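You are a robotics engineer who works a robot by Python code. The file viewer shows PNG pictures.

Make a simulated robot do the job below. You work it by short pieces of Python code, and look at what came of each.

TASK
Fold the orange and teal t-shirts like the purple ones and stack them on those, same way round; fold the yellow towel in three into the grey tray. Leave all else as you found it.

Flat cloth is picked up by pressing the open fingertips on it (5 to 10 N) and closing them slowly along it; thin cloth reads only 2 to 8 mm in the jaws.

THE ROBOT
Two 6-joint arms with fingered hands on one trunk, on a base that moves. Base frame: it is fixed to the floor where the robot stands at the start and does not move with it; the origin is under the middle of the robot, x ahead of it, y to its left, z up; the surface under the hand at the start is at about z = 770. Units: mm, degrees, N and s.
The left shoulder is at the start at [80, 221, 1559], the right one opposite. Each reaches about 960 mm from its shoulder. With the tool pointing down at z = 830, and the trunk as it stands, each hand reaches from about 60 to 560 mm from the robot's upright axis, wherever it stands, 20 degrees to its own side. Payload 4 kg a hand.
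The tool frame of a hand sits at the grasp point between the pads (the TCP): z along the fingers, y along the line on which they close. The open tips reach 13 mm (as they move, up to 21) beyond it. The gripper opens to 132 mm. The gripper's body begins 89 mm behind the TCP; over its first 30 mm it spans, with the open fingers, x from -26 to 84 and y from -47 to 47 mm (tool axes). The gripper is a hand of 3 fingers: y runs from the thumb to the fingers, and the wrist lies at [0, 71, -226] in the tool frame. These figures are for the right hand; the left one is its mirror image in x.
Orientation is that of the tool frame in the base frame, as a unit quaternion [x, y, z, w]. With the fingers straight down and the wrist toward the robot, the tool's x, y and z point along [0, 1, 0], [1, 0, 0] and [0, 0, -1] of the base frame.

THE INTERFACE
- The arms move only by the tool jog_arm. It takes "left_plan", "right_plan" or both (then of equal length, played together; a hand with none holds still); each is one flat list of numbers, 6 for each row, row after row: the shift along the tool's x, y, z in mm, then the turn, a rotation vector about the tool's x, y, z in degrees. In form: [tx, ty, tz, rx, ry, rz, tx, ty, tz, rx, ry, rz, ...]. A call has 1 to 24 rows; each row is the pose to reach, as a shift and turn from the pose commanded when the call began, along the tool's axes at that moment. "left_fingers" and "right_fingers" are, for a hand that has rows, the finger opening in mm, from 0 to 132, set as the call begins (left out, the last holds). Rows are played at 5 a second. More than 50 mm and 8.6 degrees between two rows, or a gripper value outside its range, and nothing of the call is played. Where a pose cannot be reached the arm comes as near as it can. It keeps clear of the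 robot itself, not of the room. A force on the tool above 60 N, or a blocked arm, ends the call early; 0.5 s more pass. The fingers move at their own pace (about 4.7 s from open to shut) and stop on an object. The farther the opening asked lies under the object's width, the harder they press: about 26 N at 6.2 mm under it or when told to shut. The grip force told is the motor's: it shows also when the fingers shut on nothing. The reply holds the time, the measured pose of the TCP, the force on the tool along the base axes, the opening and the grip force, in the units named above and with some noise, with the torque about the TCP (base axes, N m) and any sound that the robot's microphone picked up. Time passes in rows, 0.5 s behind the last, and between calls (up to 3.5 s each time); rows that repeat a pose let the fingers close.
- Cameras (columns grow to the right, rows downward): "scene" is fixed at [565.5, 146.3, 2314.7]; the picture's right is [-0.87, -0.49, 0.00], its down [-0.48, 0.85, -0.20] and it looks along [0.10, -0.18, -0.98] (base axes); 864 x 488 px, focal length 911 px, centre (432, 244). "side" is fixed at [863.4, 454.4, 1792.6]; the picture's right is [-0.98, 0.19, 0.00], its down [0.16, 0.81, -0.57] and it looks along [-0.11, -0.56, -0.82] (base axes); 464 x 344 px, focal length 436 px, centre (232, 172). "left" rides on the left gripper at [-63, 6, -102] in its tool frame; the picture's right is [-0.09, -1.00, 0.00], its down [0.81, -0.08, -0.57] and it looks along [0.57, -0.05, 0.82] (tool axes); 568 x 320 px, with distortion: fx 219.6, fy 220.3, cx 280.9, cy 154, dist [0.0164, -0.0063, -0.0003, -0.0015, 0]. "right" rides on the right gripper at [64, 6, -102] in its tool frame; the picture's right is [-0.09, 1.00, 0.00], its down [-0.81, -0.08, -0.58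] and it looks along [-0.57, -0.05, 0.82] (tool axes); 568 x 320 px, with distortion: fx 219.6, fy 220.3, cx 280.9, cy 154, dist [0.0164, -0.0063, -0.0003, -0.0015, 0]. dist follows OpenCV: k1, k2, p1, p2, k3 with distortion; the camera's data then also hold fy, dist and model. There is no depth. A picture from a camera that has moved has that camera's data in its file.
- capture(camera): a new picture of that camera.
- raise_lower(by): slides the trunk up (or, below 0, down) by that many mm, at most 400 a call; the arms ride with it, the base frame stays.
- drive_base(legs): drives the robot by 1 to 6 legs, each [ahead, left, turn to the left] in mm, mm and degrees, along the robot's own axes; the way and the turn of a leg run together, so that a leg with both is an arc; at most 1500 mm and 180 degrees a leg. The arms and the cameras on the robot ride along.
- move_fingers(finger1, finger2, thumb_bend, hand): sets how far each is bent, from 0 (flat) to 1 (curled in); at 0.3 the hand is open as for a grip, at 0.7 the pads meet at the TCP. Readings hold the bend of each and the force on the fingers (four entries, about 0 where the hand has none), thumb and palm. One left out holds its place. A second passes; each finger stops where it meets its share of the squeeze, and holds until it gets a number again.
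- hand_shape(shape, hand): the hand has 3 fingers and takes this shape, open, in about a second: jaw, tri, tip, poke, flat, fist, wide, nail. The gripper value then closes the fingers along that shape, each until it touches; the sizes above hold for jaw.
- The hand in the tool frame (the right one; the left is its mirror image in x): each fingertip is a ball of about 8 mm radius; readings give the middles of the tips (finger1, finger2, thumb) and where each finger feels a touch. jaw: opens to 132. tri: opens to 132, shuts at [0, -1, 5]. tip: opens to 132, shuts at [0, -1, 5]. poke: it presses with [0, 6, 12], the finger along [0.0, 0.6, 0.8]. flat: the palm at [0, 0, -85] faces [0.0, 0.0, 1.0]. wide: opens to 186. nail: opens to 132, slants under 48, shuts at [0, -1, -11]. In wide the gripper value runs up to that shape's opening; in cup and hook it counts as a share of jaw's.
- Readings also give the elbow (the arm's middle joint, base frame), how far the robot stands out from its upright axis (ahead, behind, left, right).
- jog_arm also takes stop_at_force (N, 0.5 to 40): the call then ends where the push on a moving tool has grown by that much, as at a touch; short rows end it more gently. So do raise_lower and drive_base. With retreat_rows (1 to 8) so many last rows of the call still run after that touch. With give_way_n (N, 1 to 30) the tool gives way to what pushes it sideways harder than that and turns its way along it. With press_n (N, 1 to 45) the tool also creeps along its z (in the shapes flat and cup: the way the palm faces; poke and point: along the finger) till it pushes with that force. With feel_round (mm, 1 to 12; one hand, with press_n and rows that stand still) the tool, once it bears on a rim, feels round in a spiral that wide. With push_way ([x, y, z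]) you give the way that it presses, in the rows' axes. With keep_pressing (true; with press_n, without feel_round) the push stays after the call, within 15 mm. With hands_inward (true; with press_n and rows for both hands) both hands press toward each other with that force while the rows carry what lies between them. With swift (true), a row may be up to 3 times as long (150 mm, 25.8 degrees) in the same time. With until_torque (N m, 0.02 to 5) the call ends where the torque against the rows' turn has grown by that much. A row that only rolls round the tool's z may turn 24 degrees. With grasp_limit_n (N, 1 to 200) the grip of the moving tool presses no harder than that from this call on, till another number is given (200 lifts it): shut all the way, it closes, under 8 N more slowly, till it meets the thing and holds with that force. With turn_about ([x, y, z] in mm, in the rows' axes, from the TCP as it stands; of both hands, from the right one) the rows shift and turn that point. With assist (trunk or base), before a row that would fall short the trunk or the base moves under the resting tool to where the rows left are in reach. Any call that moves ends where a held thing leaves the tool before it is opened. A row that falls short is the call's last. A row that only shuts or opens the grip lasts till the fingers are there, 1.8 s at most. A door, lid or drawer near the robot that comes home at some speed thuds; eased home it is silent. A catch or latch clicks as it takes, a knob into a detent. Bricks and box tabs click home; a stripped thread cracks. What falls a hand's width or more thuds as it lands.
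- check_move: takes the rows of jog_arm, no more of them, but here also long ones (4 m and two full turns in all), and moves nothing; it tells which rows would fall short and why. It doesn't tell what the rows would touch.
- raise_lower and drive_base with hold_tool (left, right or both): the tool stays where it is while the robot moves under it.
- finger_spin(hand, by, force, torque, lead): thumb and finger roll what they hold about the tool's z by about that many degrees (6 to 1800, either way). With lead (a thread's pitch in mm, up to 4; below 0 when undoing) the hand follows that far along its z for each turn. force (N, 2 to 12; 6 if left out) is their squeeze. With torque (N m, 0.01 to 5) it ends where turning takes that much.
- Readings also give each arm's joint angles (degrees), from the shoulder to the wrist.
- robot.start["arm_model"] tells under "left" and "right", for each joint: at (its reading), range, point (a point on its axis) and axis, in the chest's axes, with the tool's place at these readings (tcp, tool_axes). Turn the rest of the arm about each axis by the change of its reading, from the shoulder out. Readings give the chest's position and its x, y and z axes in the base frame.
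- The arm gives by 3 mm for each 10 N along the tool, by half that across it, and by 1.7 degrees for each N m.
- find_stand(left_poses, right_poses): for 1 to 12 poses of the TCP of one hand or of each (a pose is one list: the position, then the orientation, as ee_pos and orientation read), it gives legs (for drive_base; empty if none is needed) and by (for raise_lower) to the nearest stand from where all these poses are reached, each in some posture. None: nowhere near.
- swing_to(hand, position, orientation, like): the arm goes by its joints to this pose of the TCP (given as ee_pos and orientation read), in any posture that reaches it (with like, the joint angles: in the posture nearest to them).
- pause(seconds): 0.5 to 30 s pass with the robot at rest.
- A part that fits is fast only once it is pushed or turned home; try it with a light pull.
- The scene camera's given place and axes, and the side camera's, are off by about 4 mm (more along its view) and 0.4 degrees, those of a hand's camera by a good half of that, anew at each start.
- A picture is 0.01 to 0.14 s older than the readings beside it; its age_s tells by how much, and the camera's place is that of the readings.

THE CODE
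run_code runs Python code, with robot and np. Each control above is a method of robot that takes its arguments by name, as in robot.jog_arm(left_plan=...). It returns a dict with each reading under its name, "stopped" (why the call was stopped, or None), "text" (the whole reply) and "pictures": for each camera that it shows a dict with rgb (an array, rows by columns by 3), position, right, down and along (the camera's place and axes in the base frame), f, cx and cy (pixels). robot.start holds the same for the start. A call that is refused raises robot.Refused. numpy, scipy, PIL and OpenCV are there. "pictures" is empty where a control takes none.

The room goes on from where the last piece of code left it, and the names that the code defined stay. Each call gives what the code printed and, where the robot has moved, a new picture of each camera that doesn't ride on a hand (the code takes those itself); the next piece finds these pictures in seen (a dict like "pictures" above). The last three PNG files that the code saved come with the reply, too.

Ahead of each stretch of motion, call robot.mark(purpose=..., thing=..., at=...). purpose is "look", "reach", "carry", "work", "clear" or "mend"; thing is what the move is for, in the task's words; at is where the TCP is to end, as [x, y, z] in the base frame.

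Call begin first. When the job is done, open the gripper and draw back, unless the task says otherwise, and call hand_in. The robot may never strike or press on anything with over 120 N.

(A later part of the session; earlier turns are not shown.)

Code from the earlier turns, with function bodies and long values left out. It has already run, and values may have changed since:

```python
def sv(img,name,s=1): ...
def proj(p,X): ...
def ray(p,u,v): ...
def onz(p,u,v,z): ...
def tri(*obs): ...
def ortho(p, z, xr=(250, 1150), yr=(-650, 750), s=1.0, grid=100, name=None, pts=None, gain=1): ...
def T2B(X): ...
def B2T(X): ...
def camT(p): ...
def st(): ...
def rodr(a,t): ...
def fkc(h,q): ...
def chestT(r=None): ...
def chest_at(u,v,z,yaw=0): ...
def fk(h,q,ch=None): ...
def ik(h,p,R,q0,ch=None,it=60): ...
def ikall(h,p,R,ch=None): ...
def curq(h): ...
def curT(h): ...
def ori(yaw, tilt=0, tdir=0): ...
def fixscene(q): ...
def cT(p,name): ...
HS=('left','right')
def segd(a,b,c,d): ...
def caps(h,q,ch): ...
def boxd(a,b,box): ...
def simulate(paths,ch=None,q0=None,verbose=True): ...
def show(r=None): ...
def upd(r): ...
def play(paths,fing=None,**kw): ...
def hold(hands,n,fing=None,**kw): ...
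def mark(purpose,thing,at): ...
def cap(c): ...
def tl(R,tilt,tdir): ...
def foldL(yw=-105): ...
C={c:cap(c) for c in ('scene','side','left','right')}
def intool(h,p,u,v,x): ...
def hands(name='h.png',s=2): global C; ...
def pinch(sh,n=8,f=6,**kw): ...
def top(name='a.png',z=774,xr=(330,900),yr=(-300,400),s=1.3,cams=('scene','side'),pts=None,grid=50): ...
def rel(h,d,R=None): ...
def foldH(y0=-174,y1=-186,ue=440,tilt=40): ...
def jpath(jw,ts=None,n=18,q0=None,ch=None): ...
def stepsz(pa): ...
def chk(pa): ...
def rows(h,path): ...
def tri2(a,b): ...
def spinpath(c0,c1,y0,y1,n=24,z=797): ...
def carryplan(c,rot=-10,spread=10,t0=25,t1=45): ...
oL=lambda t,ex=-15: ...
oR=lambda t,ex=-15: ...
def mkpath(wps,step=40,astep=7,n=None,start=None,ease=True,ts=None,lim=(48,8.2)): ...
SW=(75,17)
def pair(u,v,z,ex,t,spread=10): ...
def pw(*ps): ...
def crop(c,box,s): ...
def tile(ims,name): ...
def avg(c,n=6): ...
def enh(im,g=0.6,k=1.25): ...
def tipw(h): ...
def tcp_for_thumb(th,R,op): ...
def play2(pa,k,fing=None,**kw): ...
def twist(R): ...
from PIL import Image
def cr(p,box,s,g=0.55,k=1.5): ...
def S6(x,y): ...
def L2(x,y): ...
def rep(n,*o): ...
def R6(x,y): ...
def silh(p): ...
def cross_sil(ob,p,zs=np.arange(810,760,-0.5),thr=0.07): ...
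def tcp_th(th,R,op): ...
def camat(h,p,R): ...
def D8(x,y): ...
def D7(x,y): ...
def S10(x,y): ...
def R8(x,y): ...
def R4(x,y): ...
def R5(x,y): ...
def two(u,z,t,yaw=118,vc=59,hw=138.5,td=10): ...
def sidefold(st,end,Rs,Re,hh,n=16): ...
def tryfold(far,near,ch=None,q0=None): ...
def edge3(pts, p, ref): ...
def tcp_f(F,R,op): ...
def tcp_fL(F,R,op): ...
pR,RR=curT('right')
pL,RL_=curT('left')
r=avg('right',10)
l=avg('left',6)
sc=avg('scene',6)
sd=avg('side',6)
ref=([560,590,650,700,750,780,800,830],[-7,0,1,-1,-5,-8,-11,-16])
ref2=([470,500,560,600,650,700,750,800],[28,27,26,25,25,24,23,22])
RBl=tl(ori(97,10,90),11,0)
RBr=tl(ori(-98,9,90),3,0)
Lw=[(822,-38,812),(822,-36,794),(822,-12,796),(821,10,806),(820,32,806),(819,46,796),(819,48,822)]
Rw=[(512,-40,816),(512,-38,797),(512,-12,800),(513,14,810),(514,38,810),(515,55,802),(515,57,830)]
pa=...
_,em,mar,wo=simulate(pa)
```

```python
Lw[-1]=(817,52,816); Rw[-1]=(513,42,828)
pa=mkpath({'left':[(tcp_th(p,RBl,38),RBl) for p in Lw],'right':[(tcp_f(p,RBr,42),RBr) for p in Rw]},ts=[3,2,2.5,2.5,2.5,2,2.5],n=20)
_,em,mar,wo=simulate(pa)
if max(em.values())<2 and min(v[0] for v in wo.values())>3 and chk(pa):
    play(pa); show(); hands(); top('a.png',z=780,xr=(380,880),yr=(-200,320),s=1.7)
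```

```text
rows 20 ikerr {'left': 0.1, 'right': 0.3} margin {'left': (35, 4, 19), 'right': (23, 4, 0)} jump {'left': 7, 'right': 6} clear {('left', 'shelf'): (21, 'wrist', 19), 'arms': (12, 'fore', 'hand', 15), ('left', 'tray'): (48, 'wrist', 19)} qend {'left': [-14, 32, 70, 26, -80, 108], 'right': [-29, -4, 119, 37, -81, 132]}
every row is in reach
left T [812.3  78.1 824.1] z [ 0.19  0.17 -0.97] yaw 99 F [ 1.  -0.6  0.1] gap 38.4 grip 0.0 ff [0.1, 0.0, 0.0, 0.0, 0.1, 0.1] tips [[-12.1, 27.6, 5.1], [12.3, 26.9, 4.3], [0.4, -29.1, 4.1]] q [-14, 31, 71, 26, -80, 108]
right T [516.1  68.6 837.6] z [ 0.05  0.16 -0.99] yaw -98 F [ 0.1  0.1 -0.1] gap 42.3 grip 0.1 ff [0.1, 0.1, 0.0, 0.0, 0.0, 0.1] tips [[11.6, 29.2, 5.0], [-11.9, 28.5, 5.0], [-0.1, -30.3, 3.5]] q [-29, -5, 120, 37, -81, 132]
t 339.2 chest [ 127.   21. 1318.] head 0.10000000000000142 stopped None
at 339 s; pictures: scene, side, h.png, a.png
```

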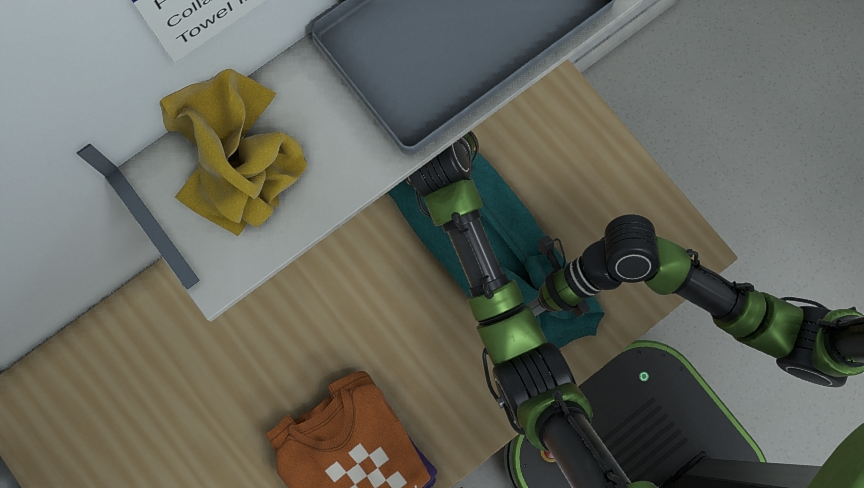

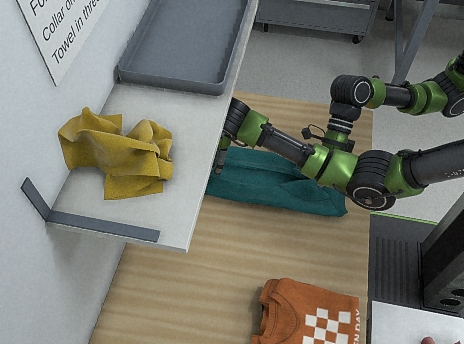

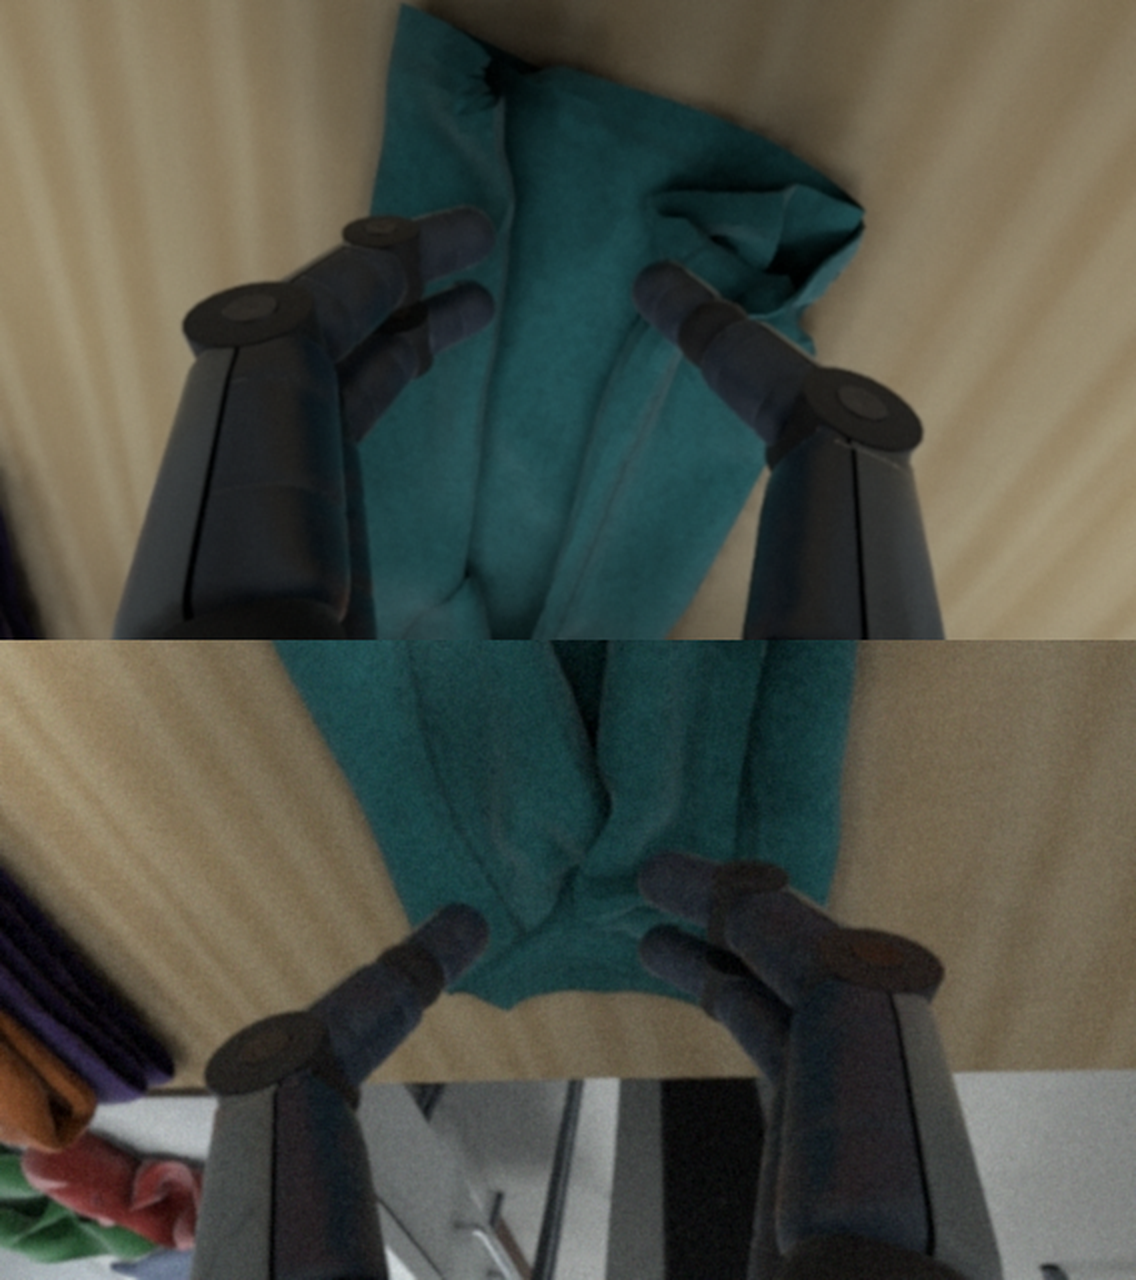

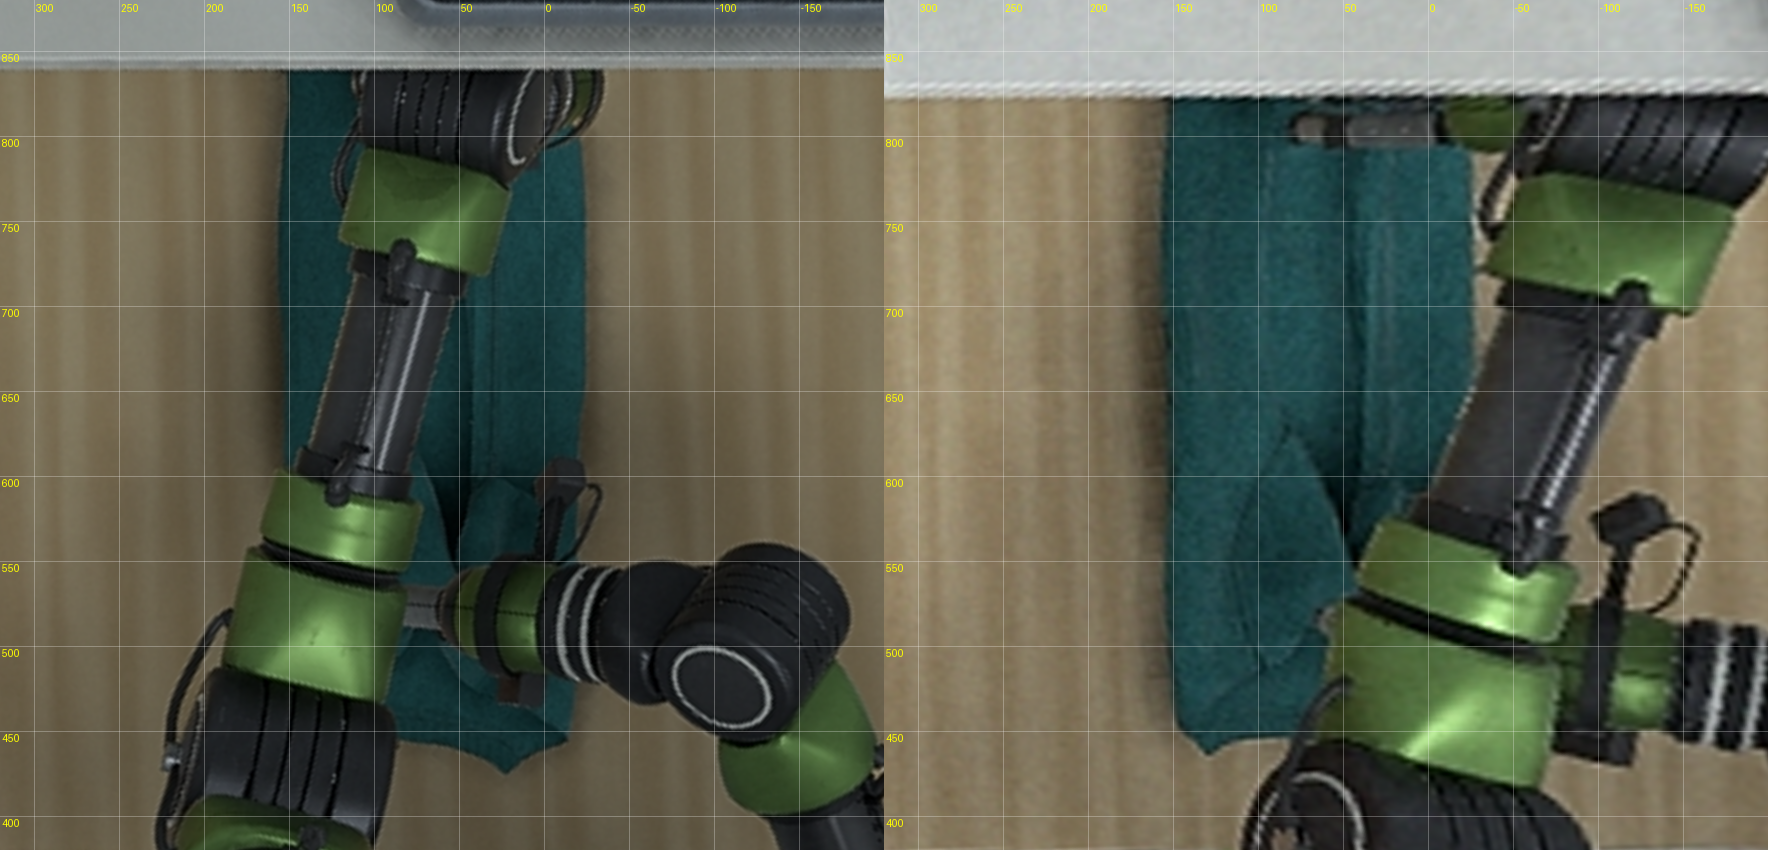

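```python
l=avg('left',6); C['left']=l
enh(ortho(l,782,xr=(700,900),yr=(-60,190),s=4.5,grid=20),0.6,1.6).save('a.png')
def hp(u,z,t,vl=136,vr=-6,yl=152,yr=-148,du=0): return {'left':(np.array([u+du,vl,z],float),ori(yl,t,0)),'right':(np.array([u-du,vr,z],float),ori(yr,t,0))}
for u0,P in [(127,hp(838,788,8,du=10)),(127,hp(760,880,18)),(127,hp(660,910,25)),(127,hp(560,880,32)),(127,hp(465,815,38)),(40,hp(560,880,32)),(40,hp(465,815,38)),(0,hp(465,815,38)),(0,hp(465,815,38,yl=140,yr=-135)),(127,hp(465,815,38,yl=125,yr=-120))]:
    ch=chest_at(u0,21,1318,0); o=[]
    for h in HS:
        q,e=ik(h,*P[h],[-10,20,80,20,-70,150],ch); o.append((q.round().astype(int).tolist(),round(e)))
    print(u0,P['left'][0],o)
```

```text
127 [848. 136. 788.] [([-8, 29, 67, 16, -51, 153], 0), ([-16, 29, 67, 11, -50, 159], 0)]
127 [760. 136. 880.] [([-10, 11, 105, 11, -61, 158], 0), ([-20, 15, 100, 4, -59, 164], 0)]
127 [660. 136. 910.] [([-13, -5, 127, 7, -59, 161], 0), ([-27, -1, 122, -4, -59, 170], 0)]
127 [560. 136. 880.] [([-21, -27, 135, -4, -39, 169], 0), ([-40, -19, 131, -24, -46, 172], 57)]
127 [465. 136. 815.] [([-60, -39, 132, -66, -45, 172], 236), ([-70, -28, 125, -64, -54, 172], 215)]
40 [560. 136. 880.] [([-15, -13, 125, 5, -43, 159], 0), ([-30, -8, 121, -11, -45, 172], 5)]
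40 [465. 136. 815.] [([-24, -32, 124, -19, -18, 172], 42), ([-46, -23, 121, -47, -35, 172], 141)]
0 [465. 136. 815.] [([-20, -26, 120, -5, -19, 168], 0), ([-39, -19, 117, -36, -30, 172], 99)]
0 [465. 136. 815.] [([-16, -26, 121, 22, -25, 133], 0), ([-34, -19, 117, -11, -27, 165], 0)]
127 [465. 136. 815.] [([-28, -45, 131, 19, -20, 126], 0), ([-54, -34, 128, -30, -32, 172], 19)]
at 339 s; pictures: a.png
```

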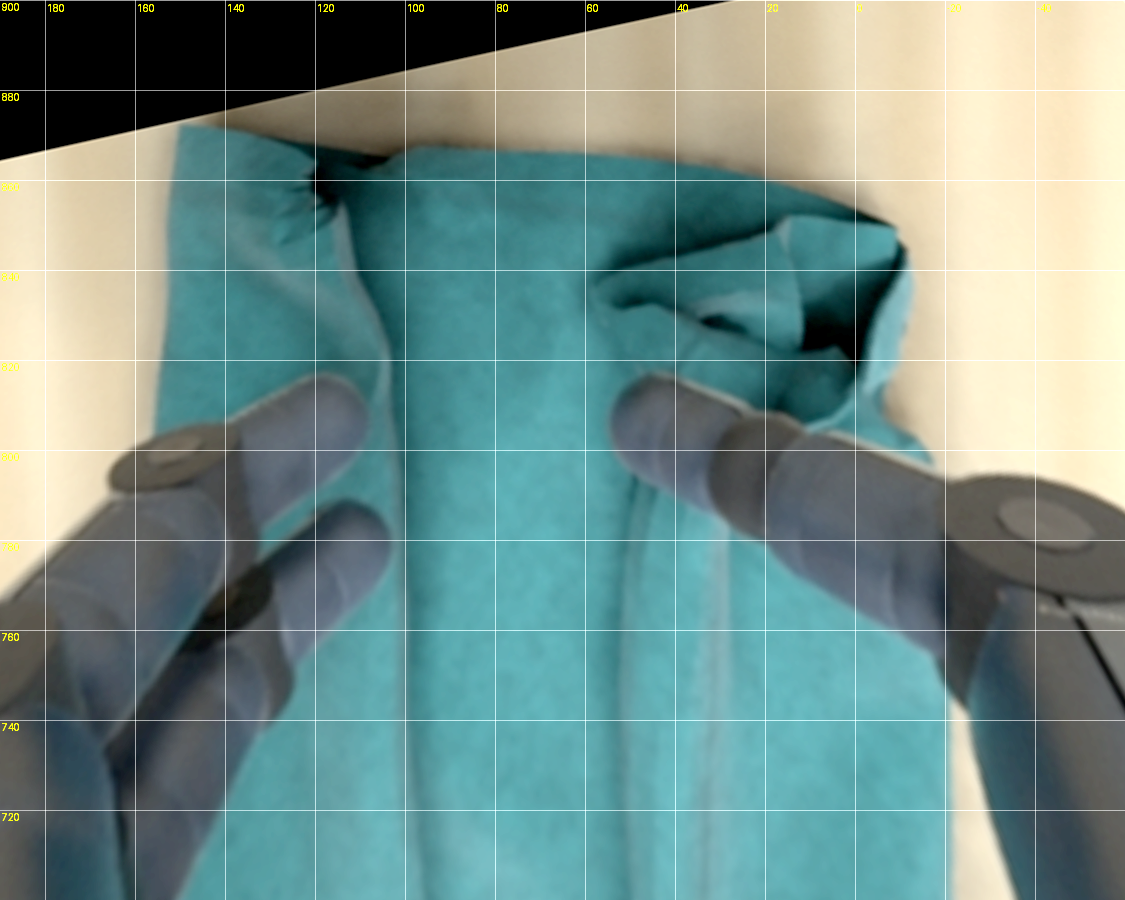

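```python
print(SW)
def hp(u,z,t,yl,yr,vl=131,vr=4,du=0): return {'left':(np.array([u+du,vl,z],float),ori(yl,t,0)),'right':(np.array([u-du,vr,z],float),ori(yr,t,0))}
for u0,P in [(127,hp(845,788,6,152,172,du=10)),(127,hp(770,870,16,150,174,du=8)),(127,hp(660,905,24,146,176,du=4)),(127,hp(560,880,32,138,178)),(127,hp(470,815,38,130,180)),(127,hp(470,815,38,136,180))]:
    ch=chest_at(u0,21,1318,0); o=[]
    for h in HS:
        q,e=ik(h,*P[h],[-10,20,80,20,-70,150] if h=='left' else [-15,20,80,-10,-60,-160],ch); o.append((q.round().astype(int).tolist(),round(e)))
    print(u0,P['left'][0],o)
```

```text
(75, 17)
127 [855. 131. 788.] [([-8, 31, 62, 16, -51, 154], 0), ([-22, 33, 60, -25, -54, -142], 0)]
127 [778. 131. 870.] [([-9, 15, 99, 13, -61, 156], 0), ([-26, 17, 95, -28, -64, -146], 0)]
127 [664. 131. 905.] [([-13, -4, 125, 12, -61, 154], 0), ([-35, 1, 118, -37, -67, -143], 0)]
127 [560. 131. 880.] [([-18, -26, 136, 13, -44, 144], 0), ([-49, -15, 126, -55, -63, -125], 0)]
127 [470. 131. 815.] [([-31, -44, 131, 1, -18, 149], 0), ([-70, -26, 119, -76, -72, -98], 0)]
127 [470. 131. 815.] [([-35, -44, 130, -23, -17, 172], 22), ([-70, -26, 119, -76, -72, -98], 0)]
at 339 s; pictures: none, as the robot has not moved
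```

```python
G=hp(843,790,6,152,172,du=9)
pre={h:(G[h][0]+[-2,0,26],tl(G[h][1],3,0)) for h in HS}
qRp,e=ik('right',*pre['right'],[-22,33,60,-25,-54,-142]); qLp,e2=ik('left',*pre['left'],[-8,31,62,16,-51,154]); print(qRp.round(),qLp.round(),e,e2)
qL0=curq('left')
jw={'right':[[-16,-6,122,30,-82,75],[-9,-2,116,2,-84,-25],[-16,16,88,-20,-68,-108],qRp],'left':[qL0+(qLp-qL0)*s for s in (0.45,0.8,0.97,1.0)]}
pa=jpath(jw,ts=[1,1.5,1.4,1],n=23)
print(stepsz(pa)); print(np.array([p[0] for p in pa['right']]).round().astype(int)[::2].tolist()); print([twist(p[1]) for p in pa['right'][::3]])
q,em,mar,wo=simulate(pa)
```

```text
[ -22.   31.   68.  -26.  -56. -143.] [ -8.  29.  71.  15. -54. 155.] 0.018036341979147025 0.03025155432442377
{'right': (44, np.float64(16.9), 'minz', 801), 'left': (8, np.float64(6.4), 'minz', 816)}
[[528, 56, 841], [589, 6, 852], [643, -37, 874], [684, -63, 899], [712, -76, 914], [721, -74, 907], [723, -59, 882], [736, -41, 844], [758, -30, 813], [781, -24, 801], [811, -12, 806], [832, 4, 816]]
[(-96, 11, 50), (-79, 33, 4), (-46, 59, 3), (7, 72, 16), (62, 63, 37), (112, 41, 54), (146, 19, 57), (169, 9, 11)]
 rows 23 ikerr {'right': 0.2, 'left': 0.2} margin {'right': (25, 2, 3), 'left': (17, 5, 20)} jump {'right': 16, 'left': 5} clear {('left', 'shelf'): (21, 'wrist', 0), ('left', 'tray'): (48, 'wrist', 0), 'arms': (28, 'fore', 'hand', 0), ('right', 'shelf'): (47, 'wrist', 22)} qend {'right': [-22, 31, 68, -26, -56, -143], 'left': [-8, 29, 71, 15, -54, 155]}
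at 339 s; pictures: none, as the robot has not moved
```

```python
jw['right'][2]=[-15,21,93,-20,-71,-108]
pa=jpath(jw,ts=[1,1.5,1.4,1],n=24)
def lowest(h,pa,op=40):
    sx=1 if h=='right' else -1
    P=np.array([[12,op/2+8,5],[-12,op/2+8,5],[0,-op/2-8,5],[0,op/2+42,-30],[0,-op/2-42,-30],[sx*80,6,-100],[-sx*45,0,-110]])
    return [int(min((p+P@R.T)[:,2])-9) for p,R in pa[h]]
print(stepsz(pa),lowest('right',pa),lowest('left',pa))
q,em,mar,wo=simulate(pa)
mark('reach','teal t-shirt',G['right'][0])
if max(em.values())<2 and min(v[0] for v in wo.values())>12 and min(lowest('right',pa))>797 and chk(pa):
    play(pa,fing={'left':26,'right':30},swift=True); show(); hands()
    r=avg('right',5); l=avg('left',4)
    tile([enh(ortho(p,782,xr=(720,900),yr=(-60,190),s=3.5,grid=20),0.6,1.6) for p in (l,r)],'a.png')
```

```text
{'right': (42, np.float64(15.8), 'minz', 816), 'left': (8, np.float64(6.1), 'minz', 816)} [821, 824, 831, 842, 853, 861, 869, 867, 862, 857, 852, 846, 844, 849, 861, 870, 876, 880, 870, 857, 841, 824, 807, 797] [808, 806, 805, 804, 803, 803, 801, 800, 800, 799, 798, 798, 798, 797, 797, 797, 797, 797, 797, 797, 797, 797, 797, 797]
 rows 24 ikerr {'right': 0.2, 'left': 0.2} margin {'right': (25, 2, 3), 'left': (17, 5, 21)} jump {'right': 15, 'left': 5} clear {('left', 'shelf'): (20, 'wrist', 0), ('left', 'tray'): (48, 'wrist', 0), 'arms': (27, 'fore', 'hand', 0), ('right', 'shelf'): (13, 'wrist', 19), ('right', 'tray'): (42, 'wrist', 19)} qend {'right': [-22, 31, 68, -26, -56, -143], 'left': [-8, 29, 71, 15, -54, 155]}
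at 339 s; pictures: none, as the robot has not moved
```

```python
pre={h:(G[h][0]+[-2,0,30],tl(G[h][1],4,0)) for h in HS}
qRp,e=ik('right',*pre['right'],qRp); qLp,e2=ik('left',*pre['left'],qLp)
jw={'right':[[-16,-6,122,30,-82,75],[-9,-2,116,2,-84,-25],[-15,18,92,-20,-69,-108],qRp],'left':[qL0+(qLp-qL0)*s for s in (0.45,0.8,0.97,1.0)]}
pa=jpath(jw,ts=[1,1.5,1.4,1],n=24)
print(stepsz(pa),lowest('right',pa))
q,em,mar,wo=simulate(pa)
if max(em.values())<2 and min(v[0] for v in wo.values())>15 and min(lowest('right',pa))>797 and chk(pa):
    play(pa,fing={'left':26,'right':30},swift=True); show(); hands()
    r=avg('right',5); l=avg('left',4)
    tile([enh(ortho(p,782,xr=(720,900),yr=(-60,190),s=3.5,grid=20),0.6,1.6) for p in (l,r)],'a.png')
```

```text
{'right': (42, np.float64(15.9), 'minz', 820), 'left': (8, np.float64(6.2), 'minz', 819)} [821, 824, 831, 842, 853, 861, 869, 867, 862, 857, 852, 846, 842, 842, 846, 845, 844, 843, 835, 826, 818, 810, 804, 801]
 rows 24 ikerr {'right': 0.2, 'left': 0.2} margin {'right': (25, 2, 3), 'left': (17, 5, 21)} jump {'right': 15, 'left': 5} clear {('left', 'shelf'): (20, 'wrist', 0), ('left', 'tray'): (48, 'wrist', 0), 'arms': (27, 'fore', 'hand', 0), ('right', 'shelf'): (37, 'wrist', 20)} qend {'right': [-22, 30, 69, -26, -56, -143], 'left': [-8, 28, 72, 14, -54, 155]}
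every row is in reach
left T [849.4 131.4 820.3] z [ 0.17  0.   -0.99] yaw 152 F [-0.1 -0.6  0. ] gap 26.4 grip 0.0 ff [0.1, 0.0, 0.0, 0.0, 0.1, 0.0] tips [[-12.9, 21.0, 6.6], [11.3, 20.8, 4.8], [-0.2, -22.4, 3.7]] q [-8, 27, 74, 14, -55, 155]
right T [832.5   4.5 821.6] z [ 0.18 -0.01 -0.98] yaw 172 F [-0.2  0.  -0.2] gap 28.7 grip 0.0 ff [0.0, 0.0, 0.0, 0.1, 0.0, 0.0] tips [[12.0, 22.8, 6.5], [-11.6, 23.4, 6.3], [0.5, -23.6, 4.4]] q [-22, 29, 71, -27, -57, -144]
t 344.4 chest [ 128.   22. 1318.] head 0.10000000000000142 stopped None
at 344 s; pictures: scene, side, h.png, a.png
```

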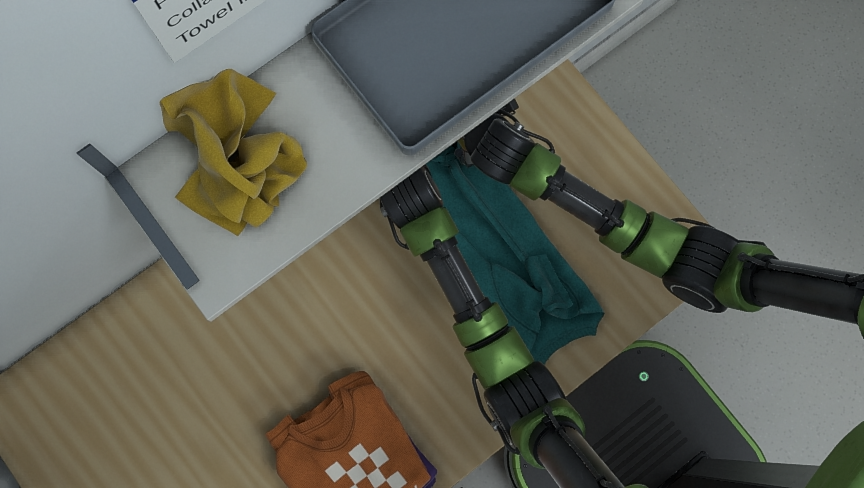

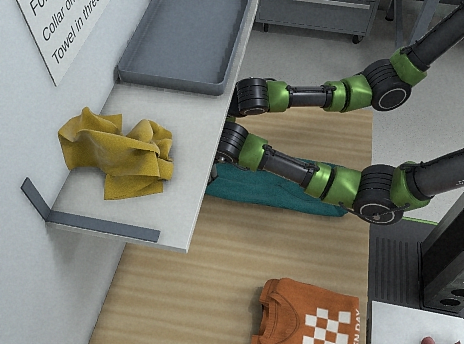

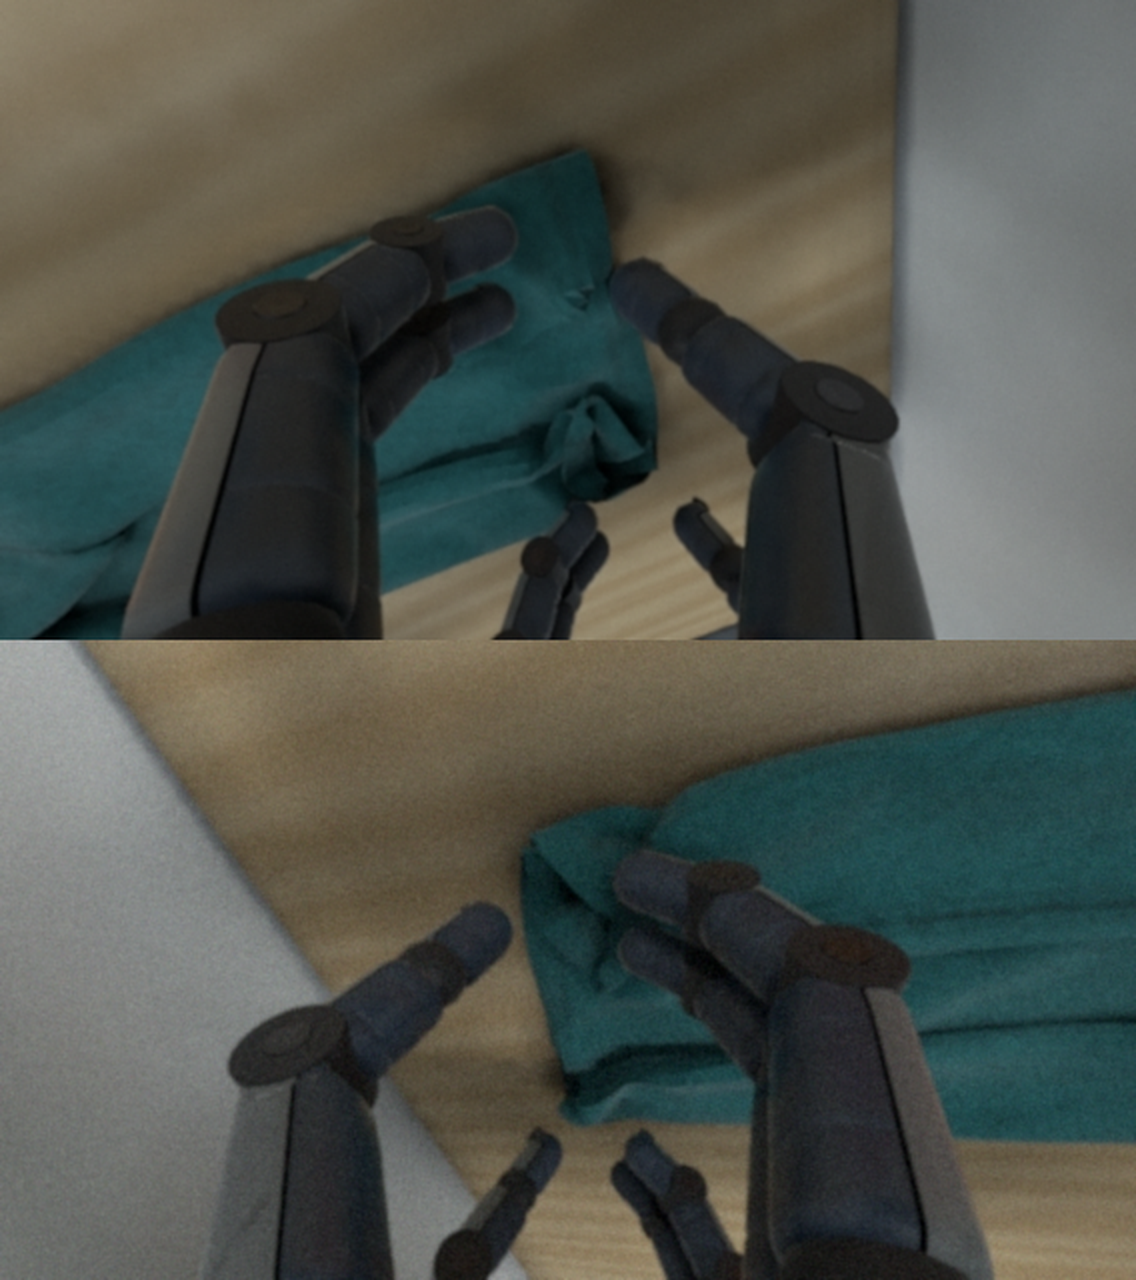

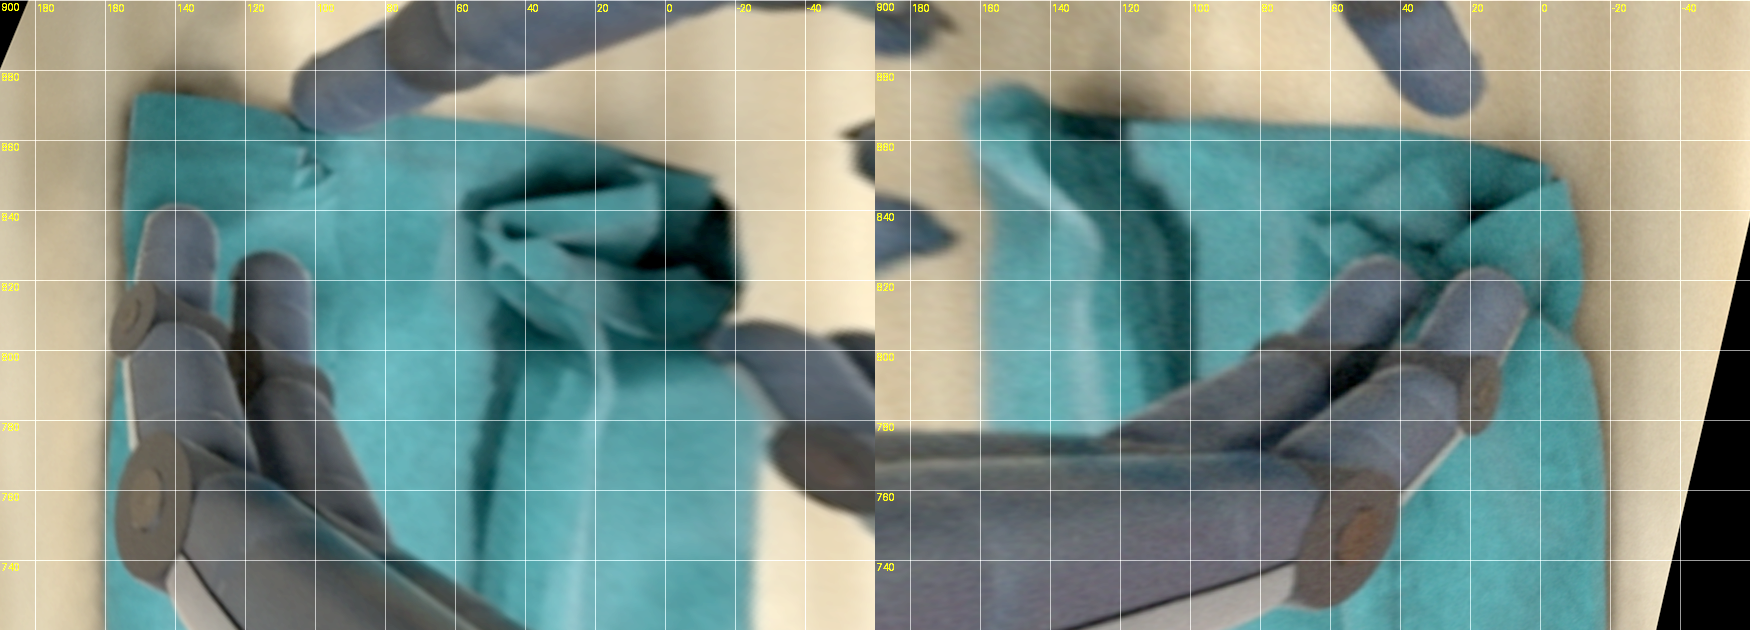

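```python
G={'left':(np.array([848,128,792.]),ori(152,1.5,0)),'right':(np.array([831,8,792.]),ori(174,1.5,0))}
pa=mkpath({h:[G[h]] for h in HS},step=9)
q,em,mar,wo=simulate(pa)
if max(em.values())<2 and min(v[0] for v in wo.values())>12 and chk(pa):
    play(pa)
    hold(HS,4,press_n=6.5); show(); print(tipw('left'),tipw('right'))
    pinch({'left':10,'right':8},n=9,f=6.5); show(); hands(); print(tipw('left'),tipw('right'))
```

```text
rows 5 ikerr {'left': 0.2, 'right': 0.2} margin {'left': (16, 5, 2), 'right': (25, 5, 3)} jump {'left': 3, 'right': 3} clear {('left', 'shelf'): (46, 'wrist', 0), ('right', 'shelf'): (46, 'wrist', 0), 'arms': (23, 'wrist', 'wrist', 4)} qend {'left': [-8, 34, 61, 15, -56, 156], 'right': [-21, 35, 58, -21, -57, -147]}
every row is in reach
left T [848.5 127.9 787.3] z [ 0.02  0.   -1.  ] yaw 152 F [-1.3 -0.5  4.3] gap 26.4 grip 0.1 ff [0.1, 0.1, 0.1, 0.0, 0.0, 0.1] tips [[-12.9, 21.0, 6.6], [11.3, 20.8, 4.8], [-0.2, -22.4, 3.7]] q [-8, 33, 61, 15, -56, 156]
right T [831.2   8.6 788.3] z [ 0.03  0.01 -1.  ] yaw 174 F [-1.3 -0.5  6.2] gap 30.3 grip 0.1 ff [0.0, 0.0, 0.0, 0.1, 0.1, 0.1] tips [[11.9, 22.7, 4.3], [-11.7, 23.3, 4.6], [0.5, -23.6, 4.4]] q [-21, 35, 58, -21, -57, -147]
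t 347.5 chest [ 126.   22. 1318.] head 0.10000000000000142 stopped None
[[836.2 149.1 780.4]
 [824.9 127.7 781.9]
 [868.4 117.6 784.1]] [[ 8.075e+02 -8.000e-01  7.833e+02]
 [ 8.094e+02  2.270e+01  7.833e+02]
 [ 8.548e+02  5.600e+00  7.845e+02]]
left T [840.1 132.  786.6] z [ 0.03 -0.   -1.  ] yaw 152 F [ 0.2 -0.5  5.7] gap 0.0 grip 26.2 ff [0.0, 0.0, 0.0, 0.1, 0.0, 0.1] tips [[-11.3, 4.2, 5.4], [12.7, 7.3, 4.5], [0.0, -7.9, 3.5]] q [-8, 31, 64, 15, -56, 156]
right T [823.7   9.4 788.2] z [ 0.03  0.01 -1.  ] yaw 174 F [-0.3 -0.2  4.9] gap 0.0 grip 26.6 ff [0.0, 0.0, 0.1, 0.0, 0.1, 0.0] tips [[12.6, 6.4, 3.8], [-11.5, 8.5, 5.0], [0.4, -5.8, 5.0]] q [-22, 33, 61, -21, -58, -147]
t 349.6 chest [ 127.   22. 1318.] head 0.10000000000000142 stopped None
[[841.9 143.9 781.2]
 [827.9 124.2 781.8]
 [847.2 128.2 783.3]] [[816.1  -2.4 784.1]
 [816.6  21.8 783.1]
 [829.6   8.4 783.4]]
at 350 s; pictures: scene, side, h.png
```

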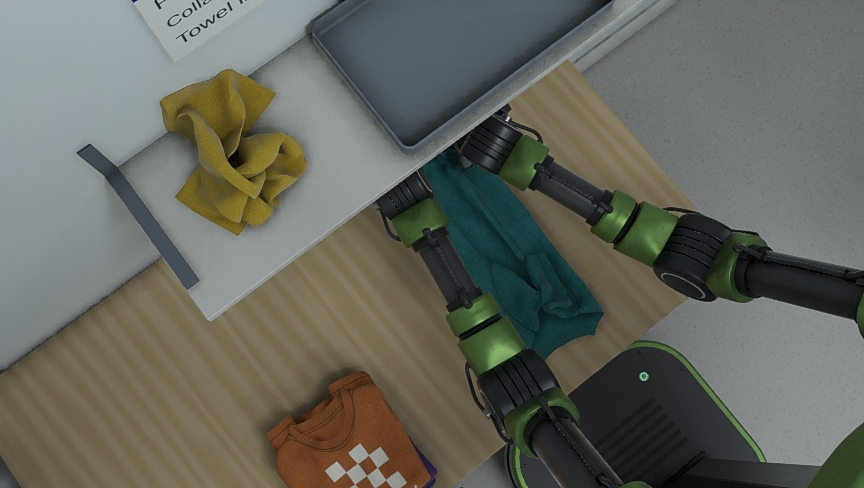

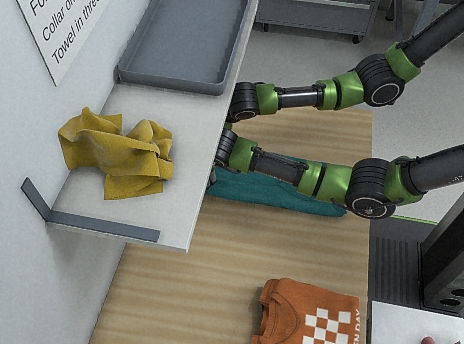

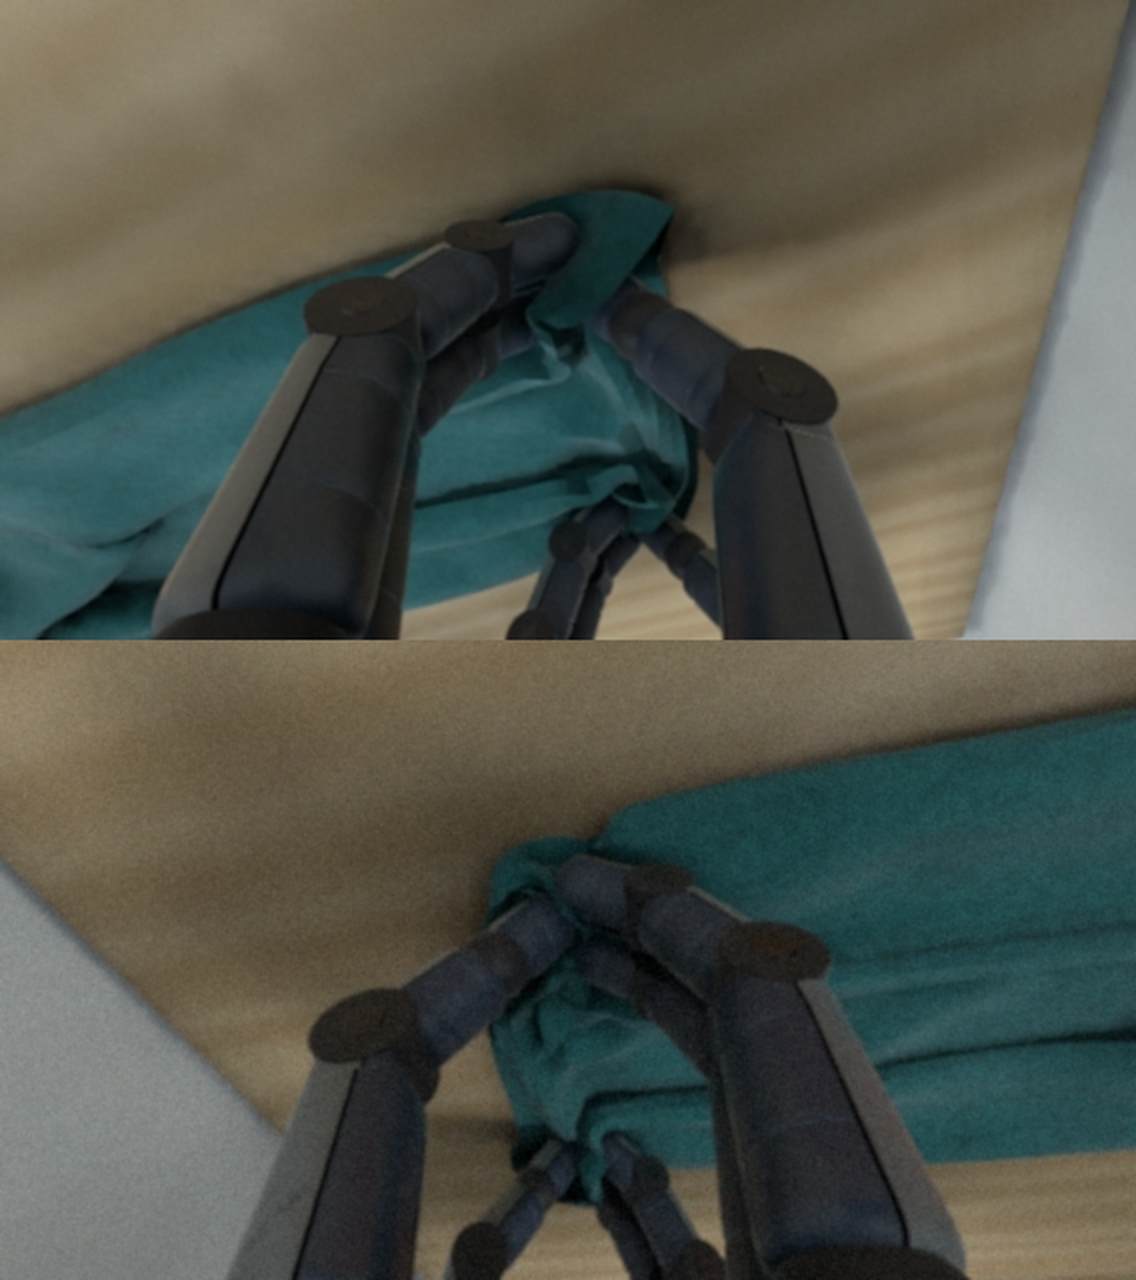

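```python
pR,RR=curT('right'); pL,RL_=curT('left')
def hw(f,z,t):
    return {'left':(np.array([pL[0]+(466-pL[0])*f,pL[1]+1*f,z]),ori(152-18*f*f,t,0)),'right':(np.array([pR[0]+(486-pR[0])*f,pR[1]+1*f,z]),ori(174+4*f,t,0))}
pa=mkpath(pw(hw(0.035,818,8),hw(0.2,872,17),hw(0.5,905,25),hw(0.8,872,32),hw(1,812,36)),step=24,n=22)
print(stepsz(pa)); q,em,mar,wo=simulate(pa)
mark('work','teal t-shirt',(466,133,812))
if max(em.values())<2 and min(v[0] for v in wo.values())>8 and chk(pa):
    play(pa); show(); hands(); top('a.png',z=785,xr=(360,760),yr=(-100,240),s=2.4)
```

```text
{'left': (23, np.float64(3.3), 'minz', 796), 'right': (22, np.float64(3.3), 'minz', 797)}
 rows 22 ikerr {'left': 0.2, 'right': 0.2} margin {'left': (10, 5, 21), 'right': (22, 2, 15)} jump {'left': 7, 'right': 7} clear {('left', 'shelf'): (40, 'wrist', 2), ('right', 'shelf'): (46, 'wrist', 2), 'arms': (26, 'wrist', 'wrist', 4)} qend {'left': [-33, -43, 131, -8, -18, 162], 'right': [-66, -23, 119, -73, -70, -100]}
every row is in reach
left T [464.5 132.7 810.1] z [ 0.58  0.   -0.81] yaw 128 F [-0.3 -0.4  0.6] gap 0.0 grip 25.9 ff [0.0, 0.0, 0.0, 0.1, 0.0, 0.0] tips [[-11.3, 4.2, 5.4], [12.1, 6.1, 4.3], [0.0, -7.9, 3.5]] q [-34, -44, 131, -13, -19, 167]
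right T [484.8  11.1 811.1] z [ 0.59 -0.   -0.81] yaw 177 F [ 0.2  0.8 -2.3] gap 0.0 grip 25.7 ff [0.0, 0.0, 0.0, 0.1, 0.0, 0.0] tips [[11.7, 6.5, 4.5], [-12.2, 7.3, 4.5], [0.4, -5.8, 5.0]] q [-67, -23, 119, -73, -71, -100]
t 355.1 chest [ 124.   22. 1318.] head 0.10000000000000142 stopped None
at 356 s; pictures: scene, side, h.png, a.png
```

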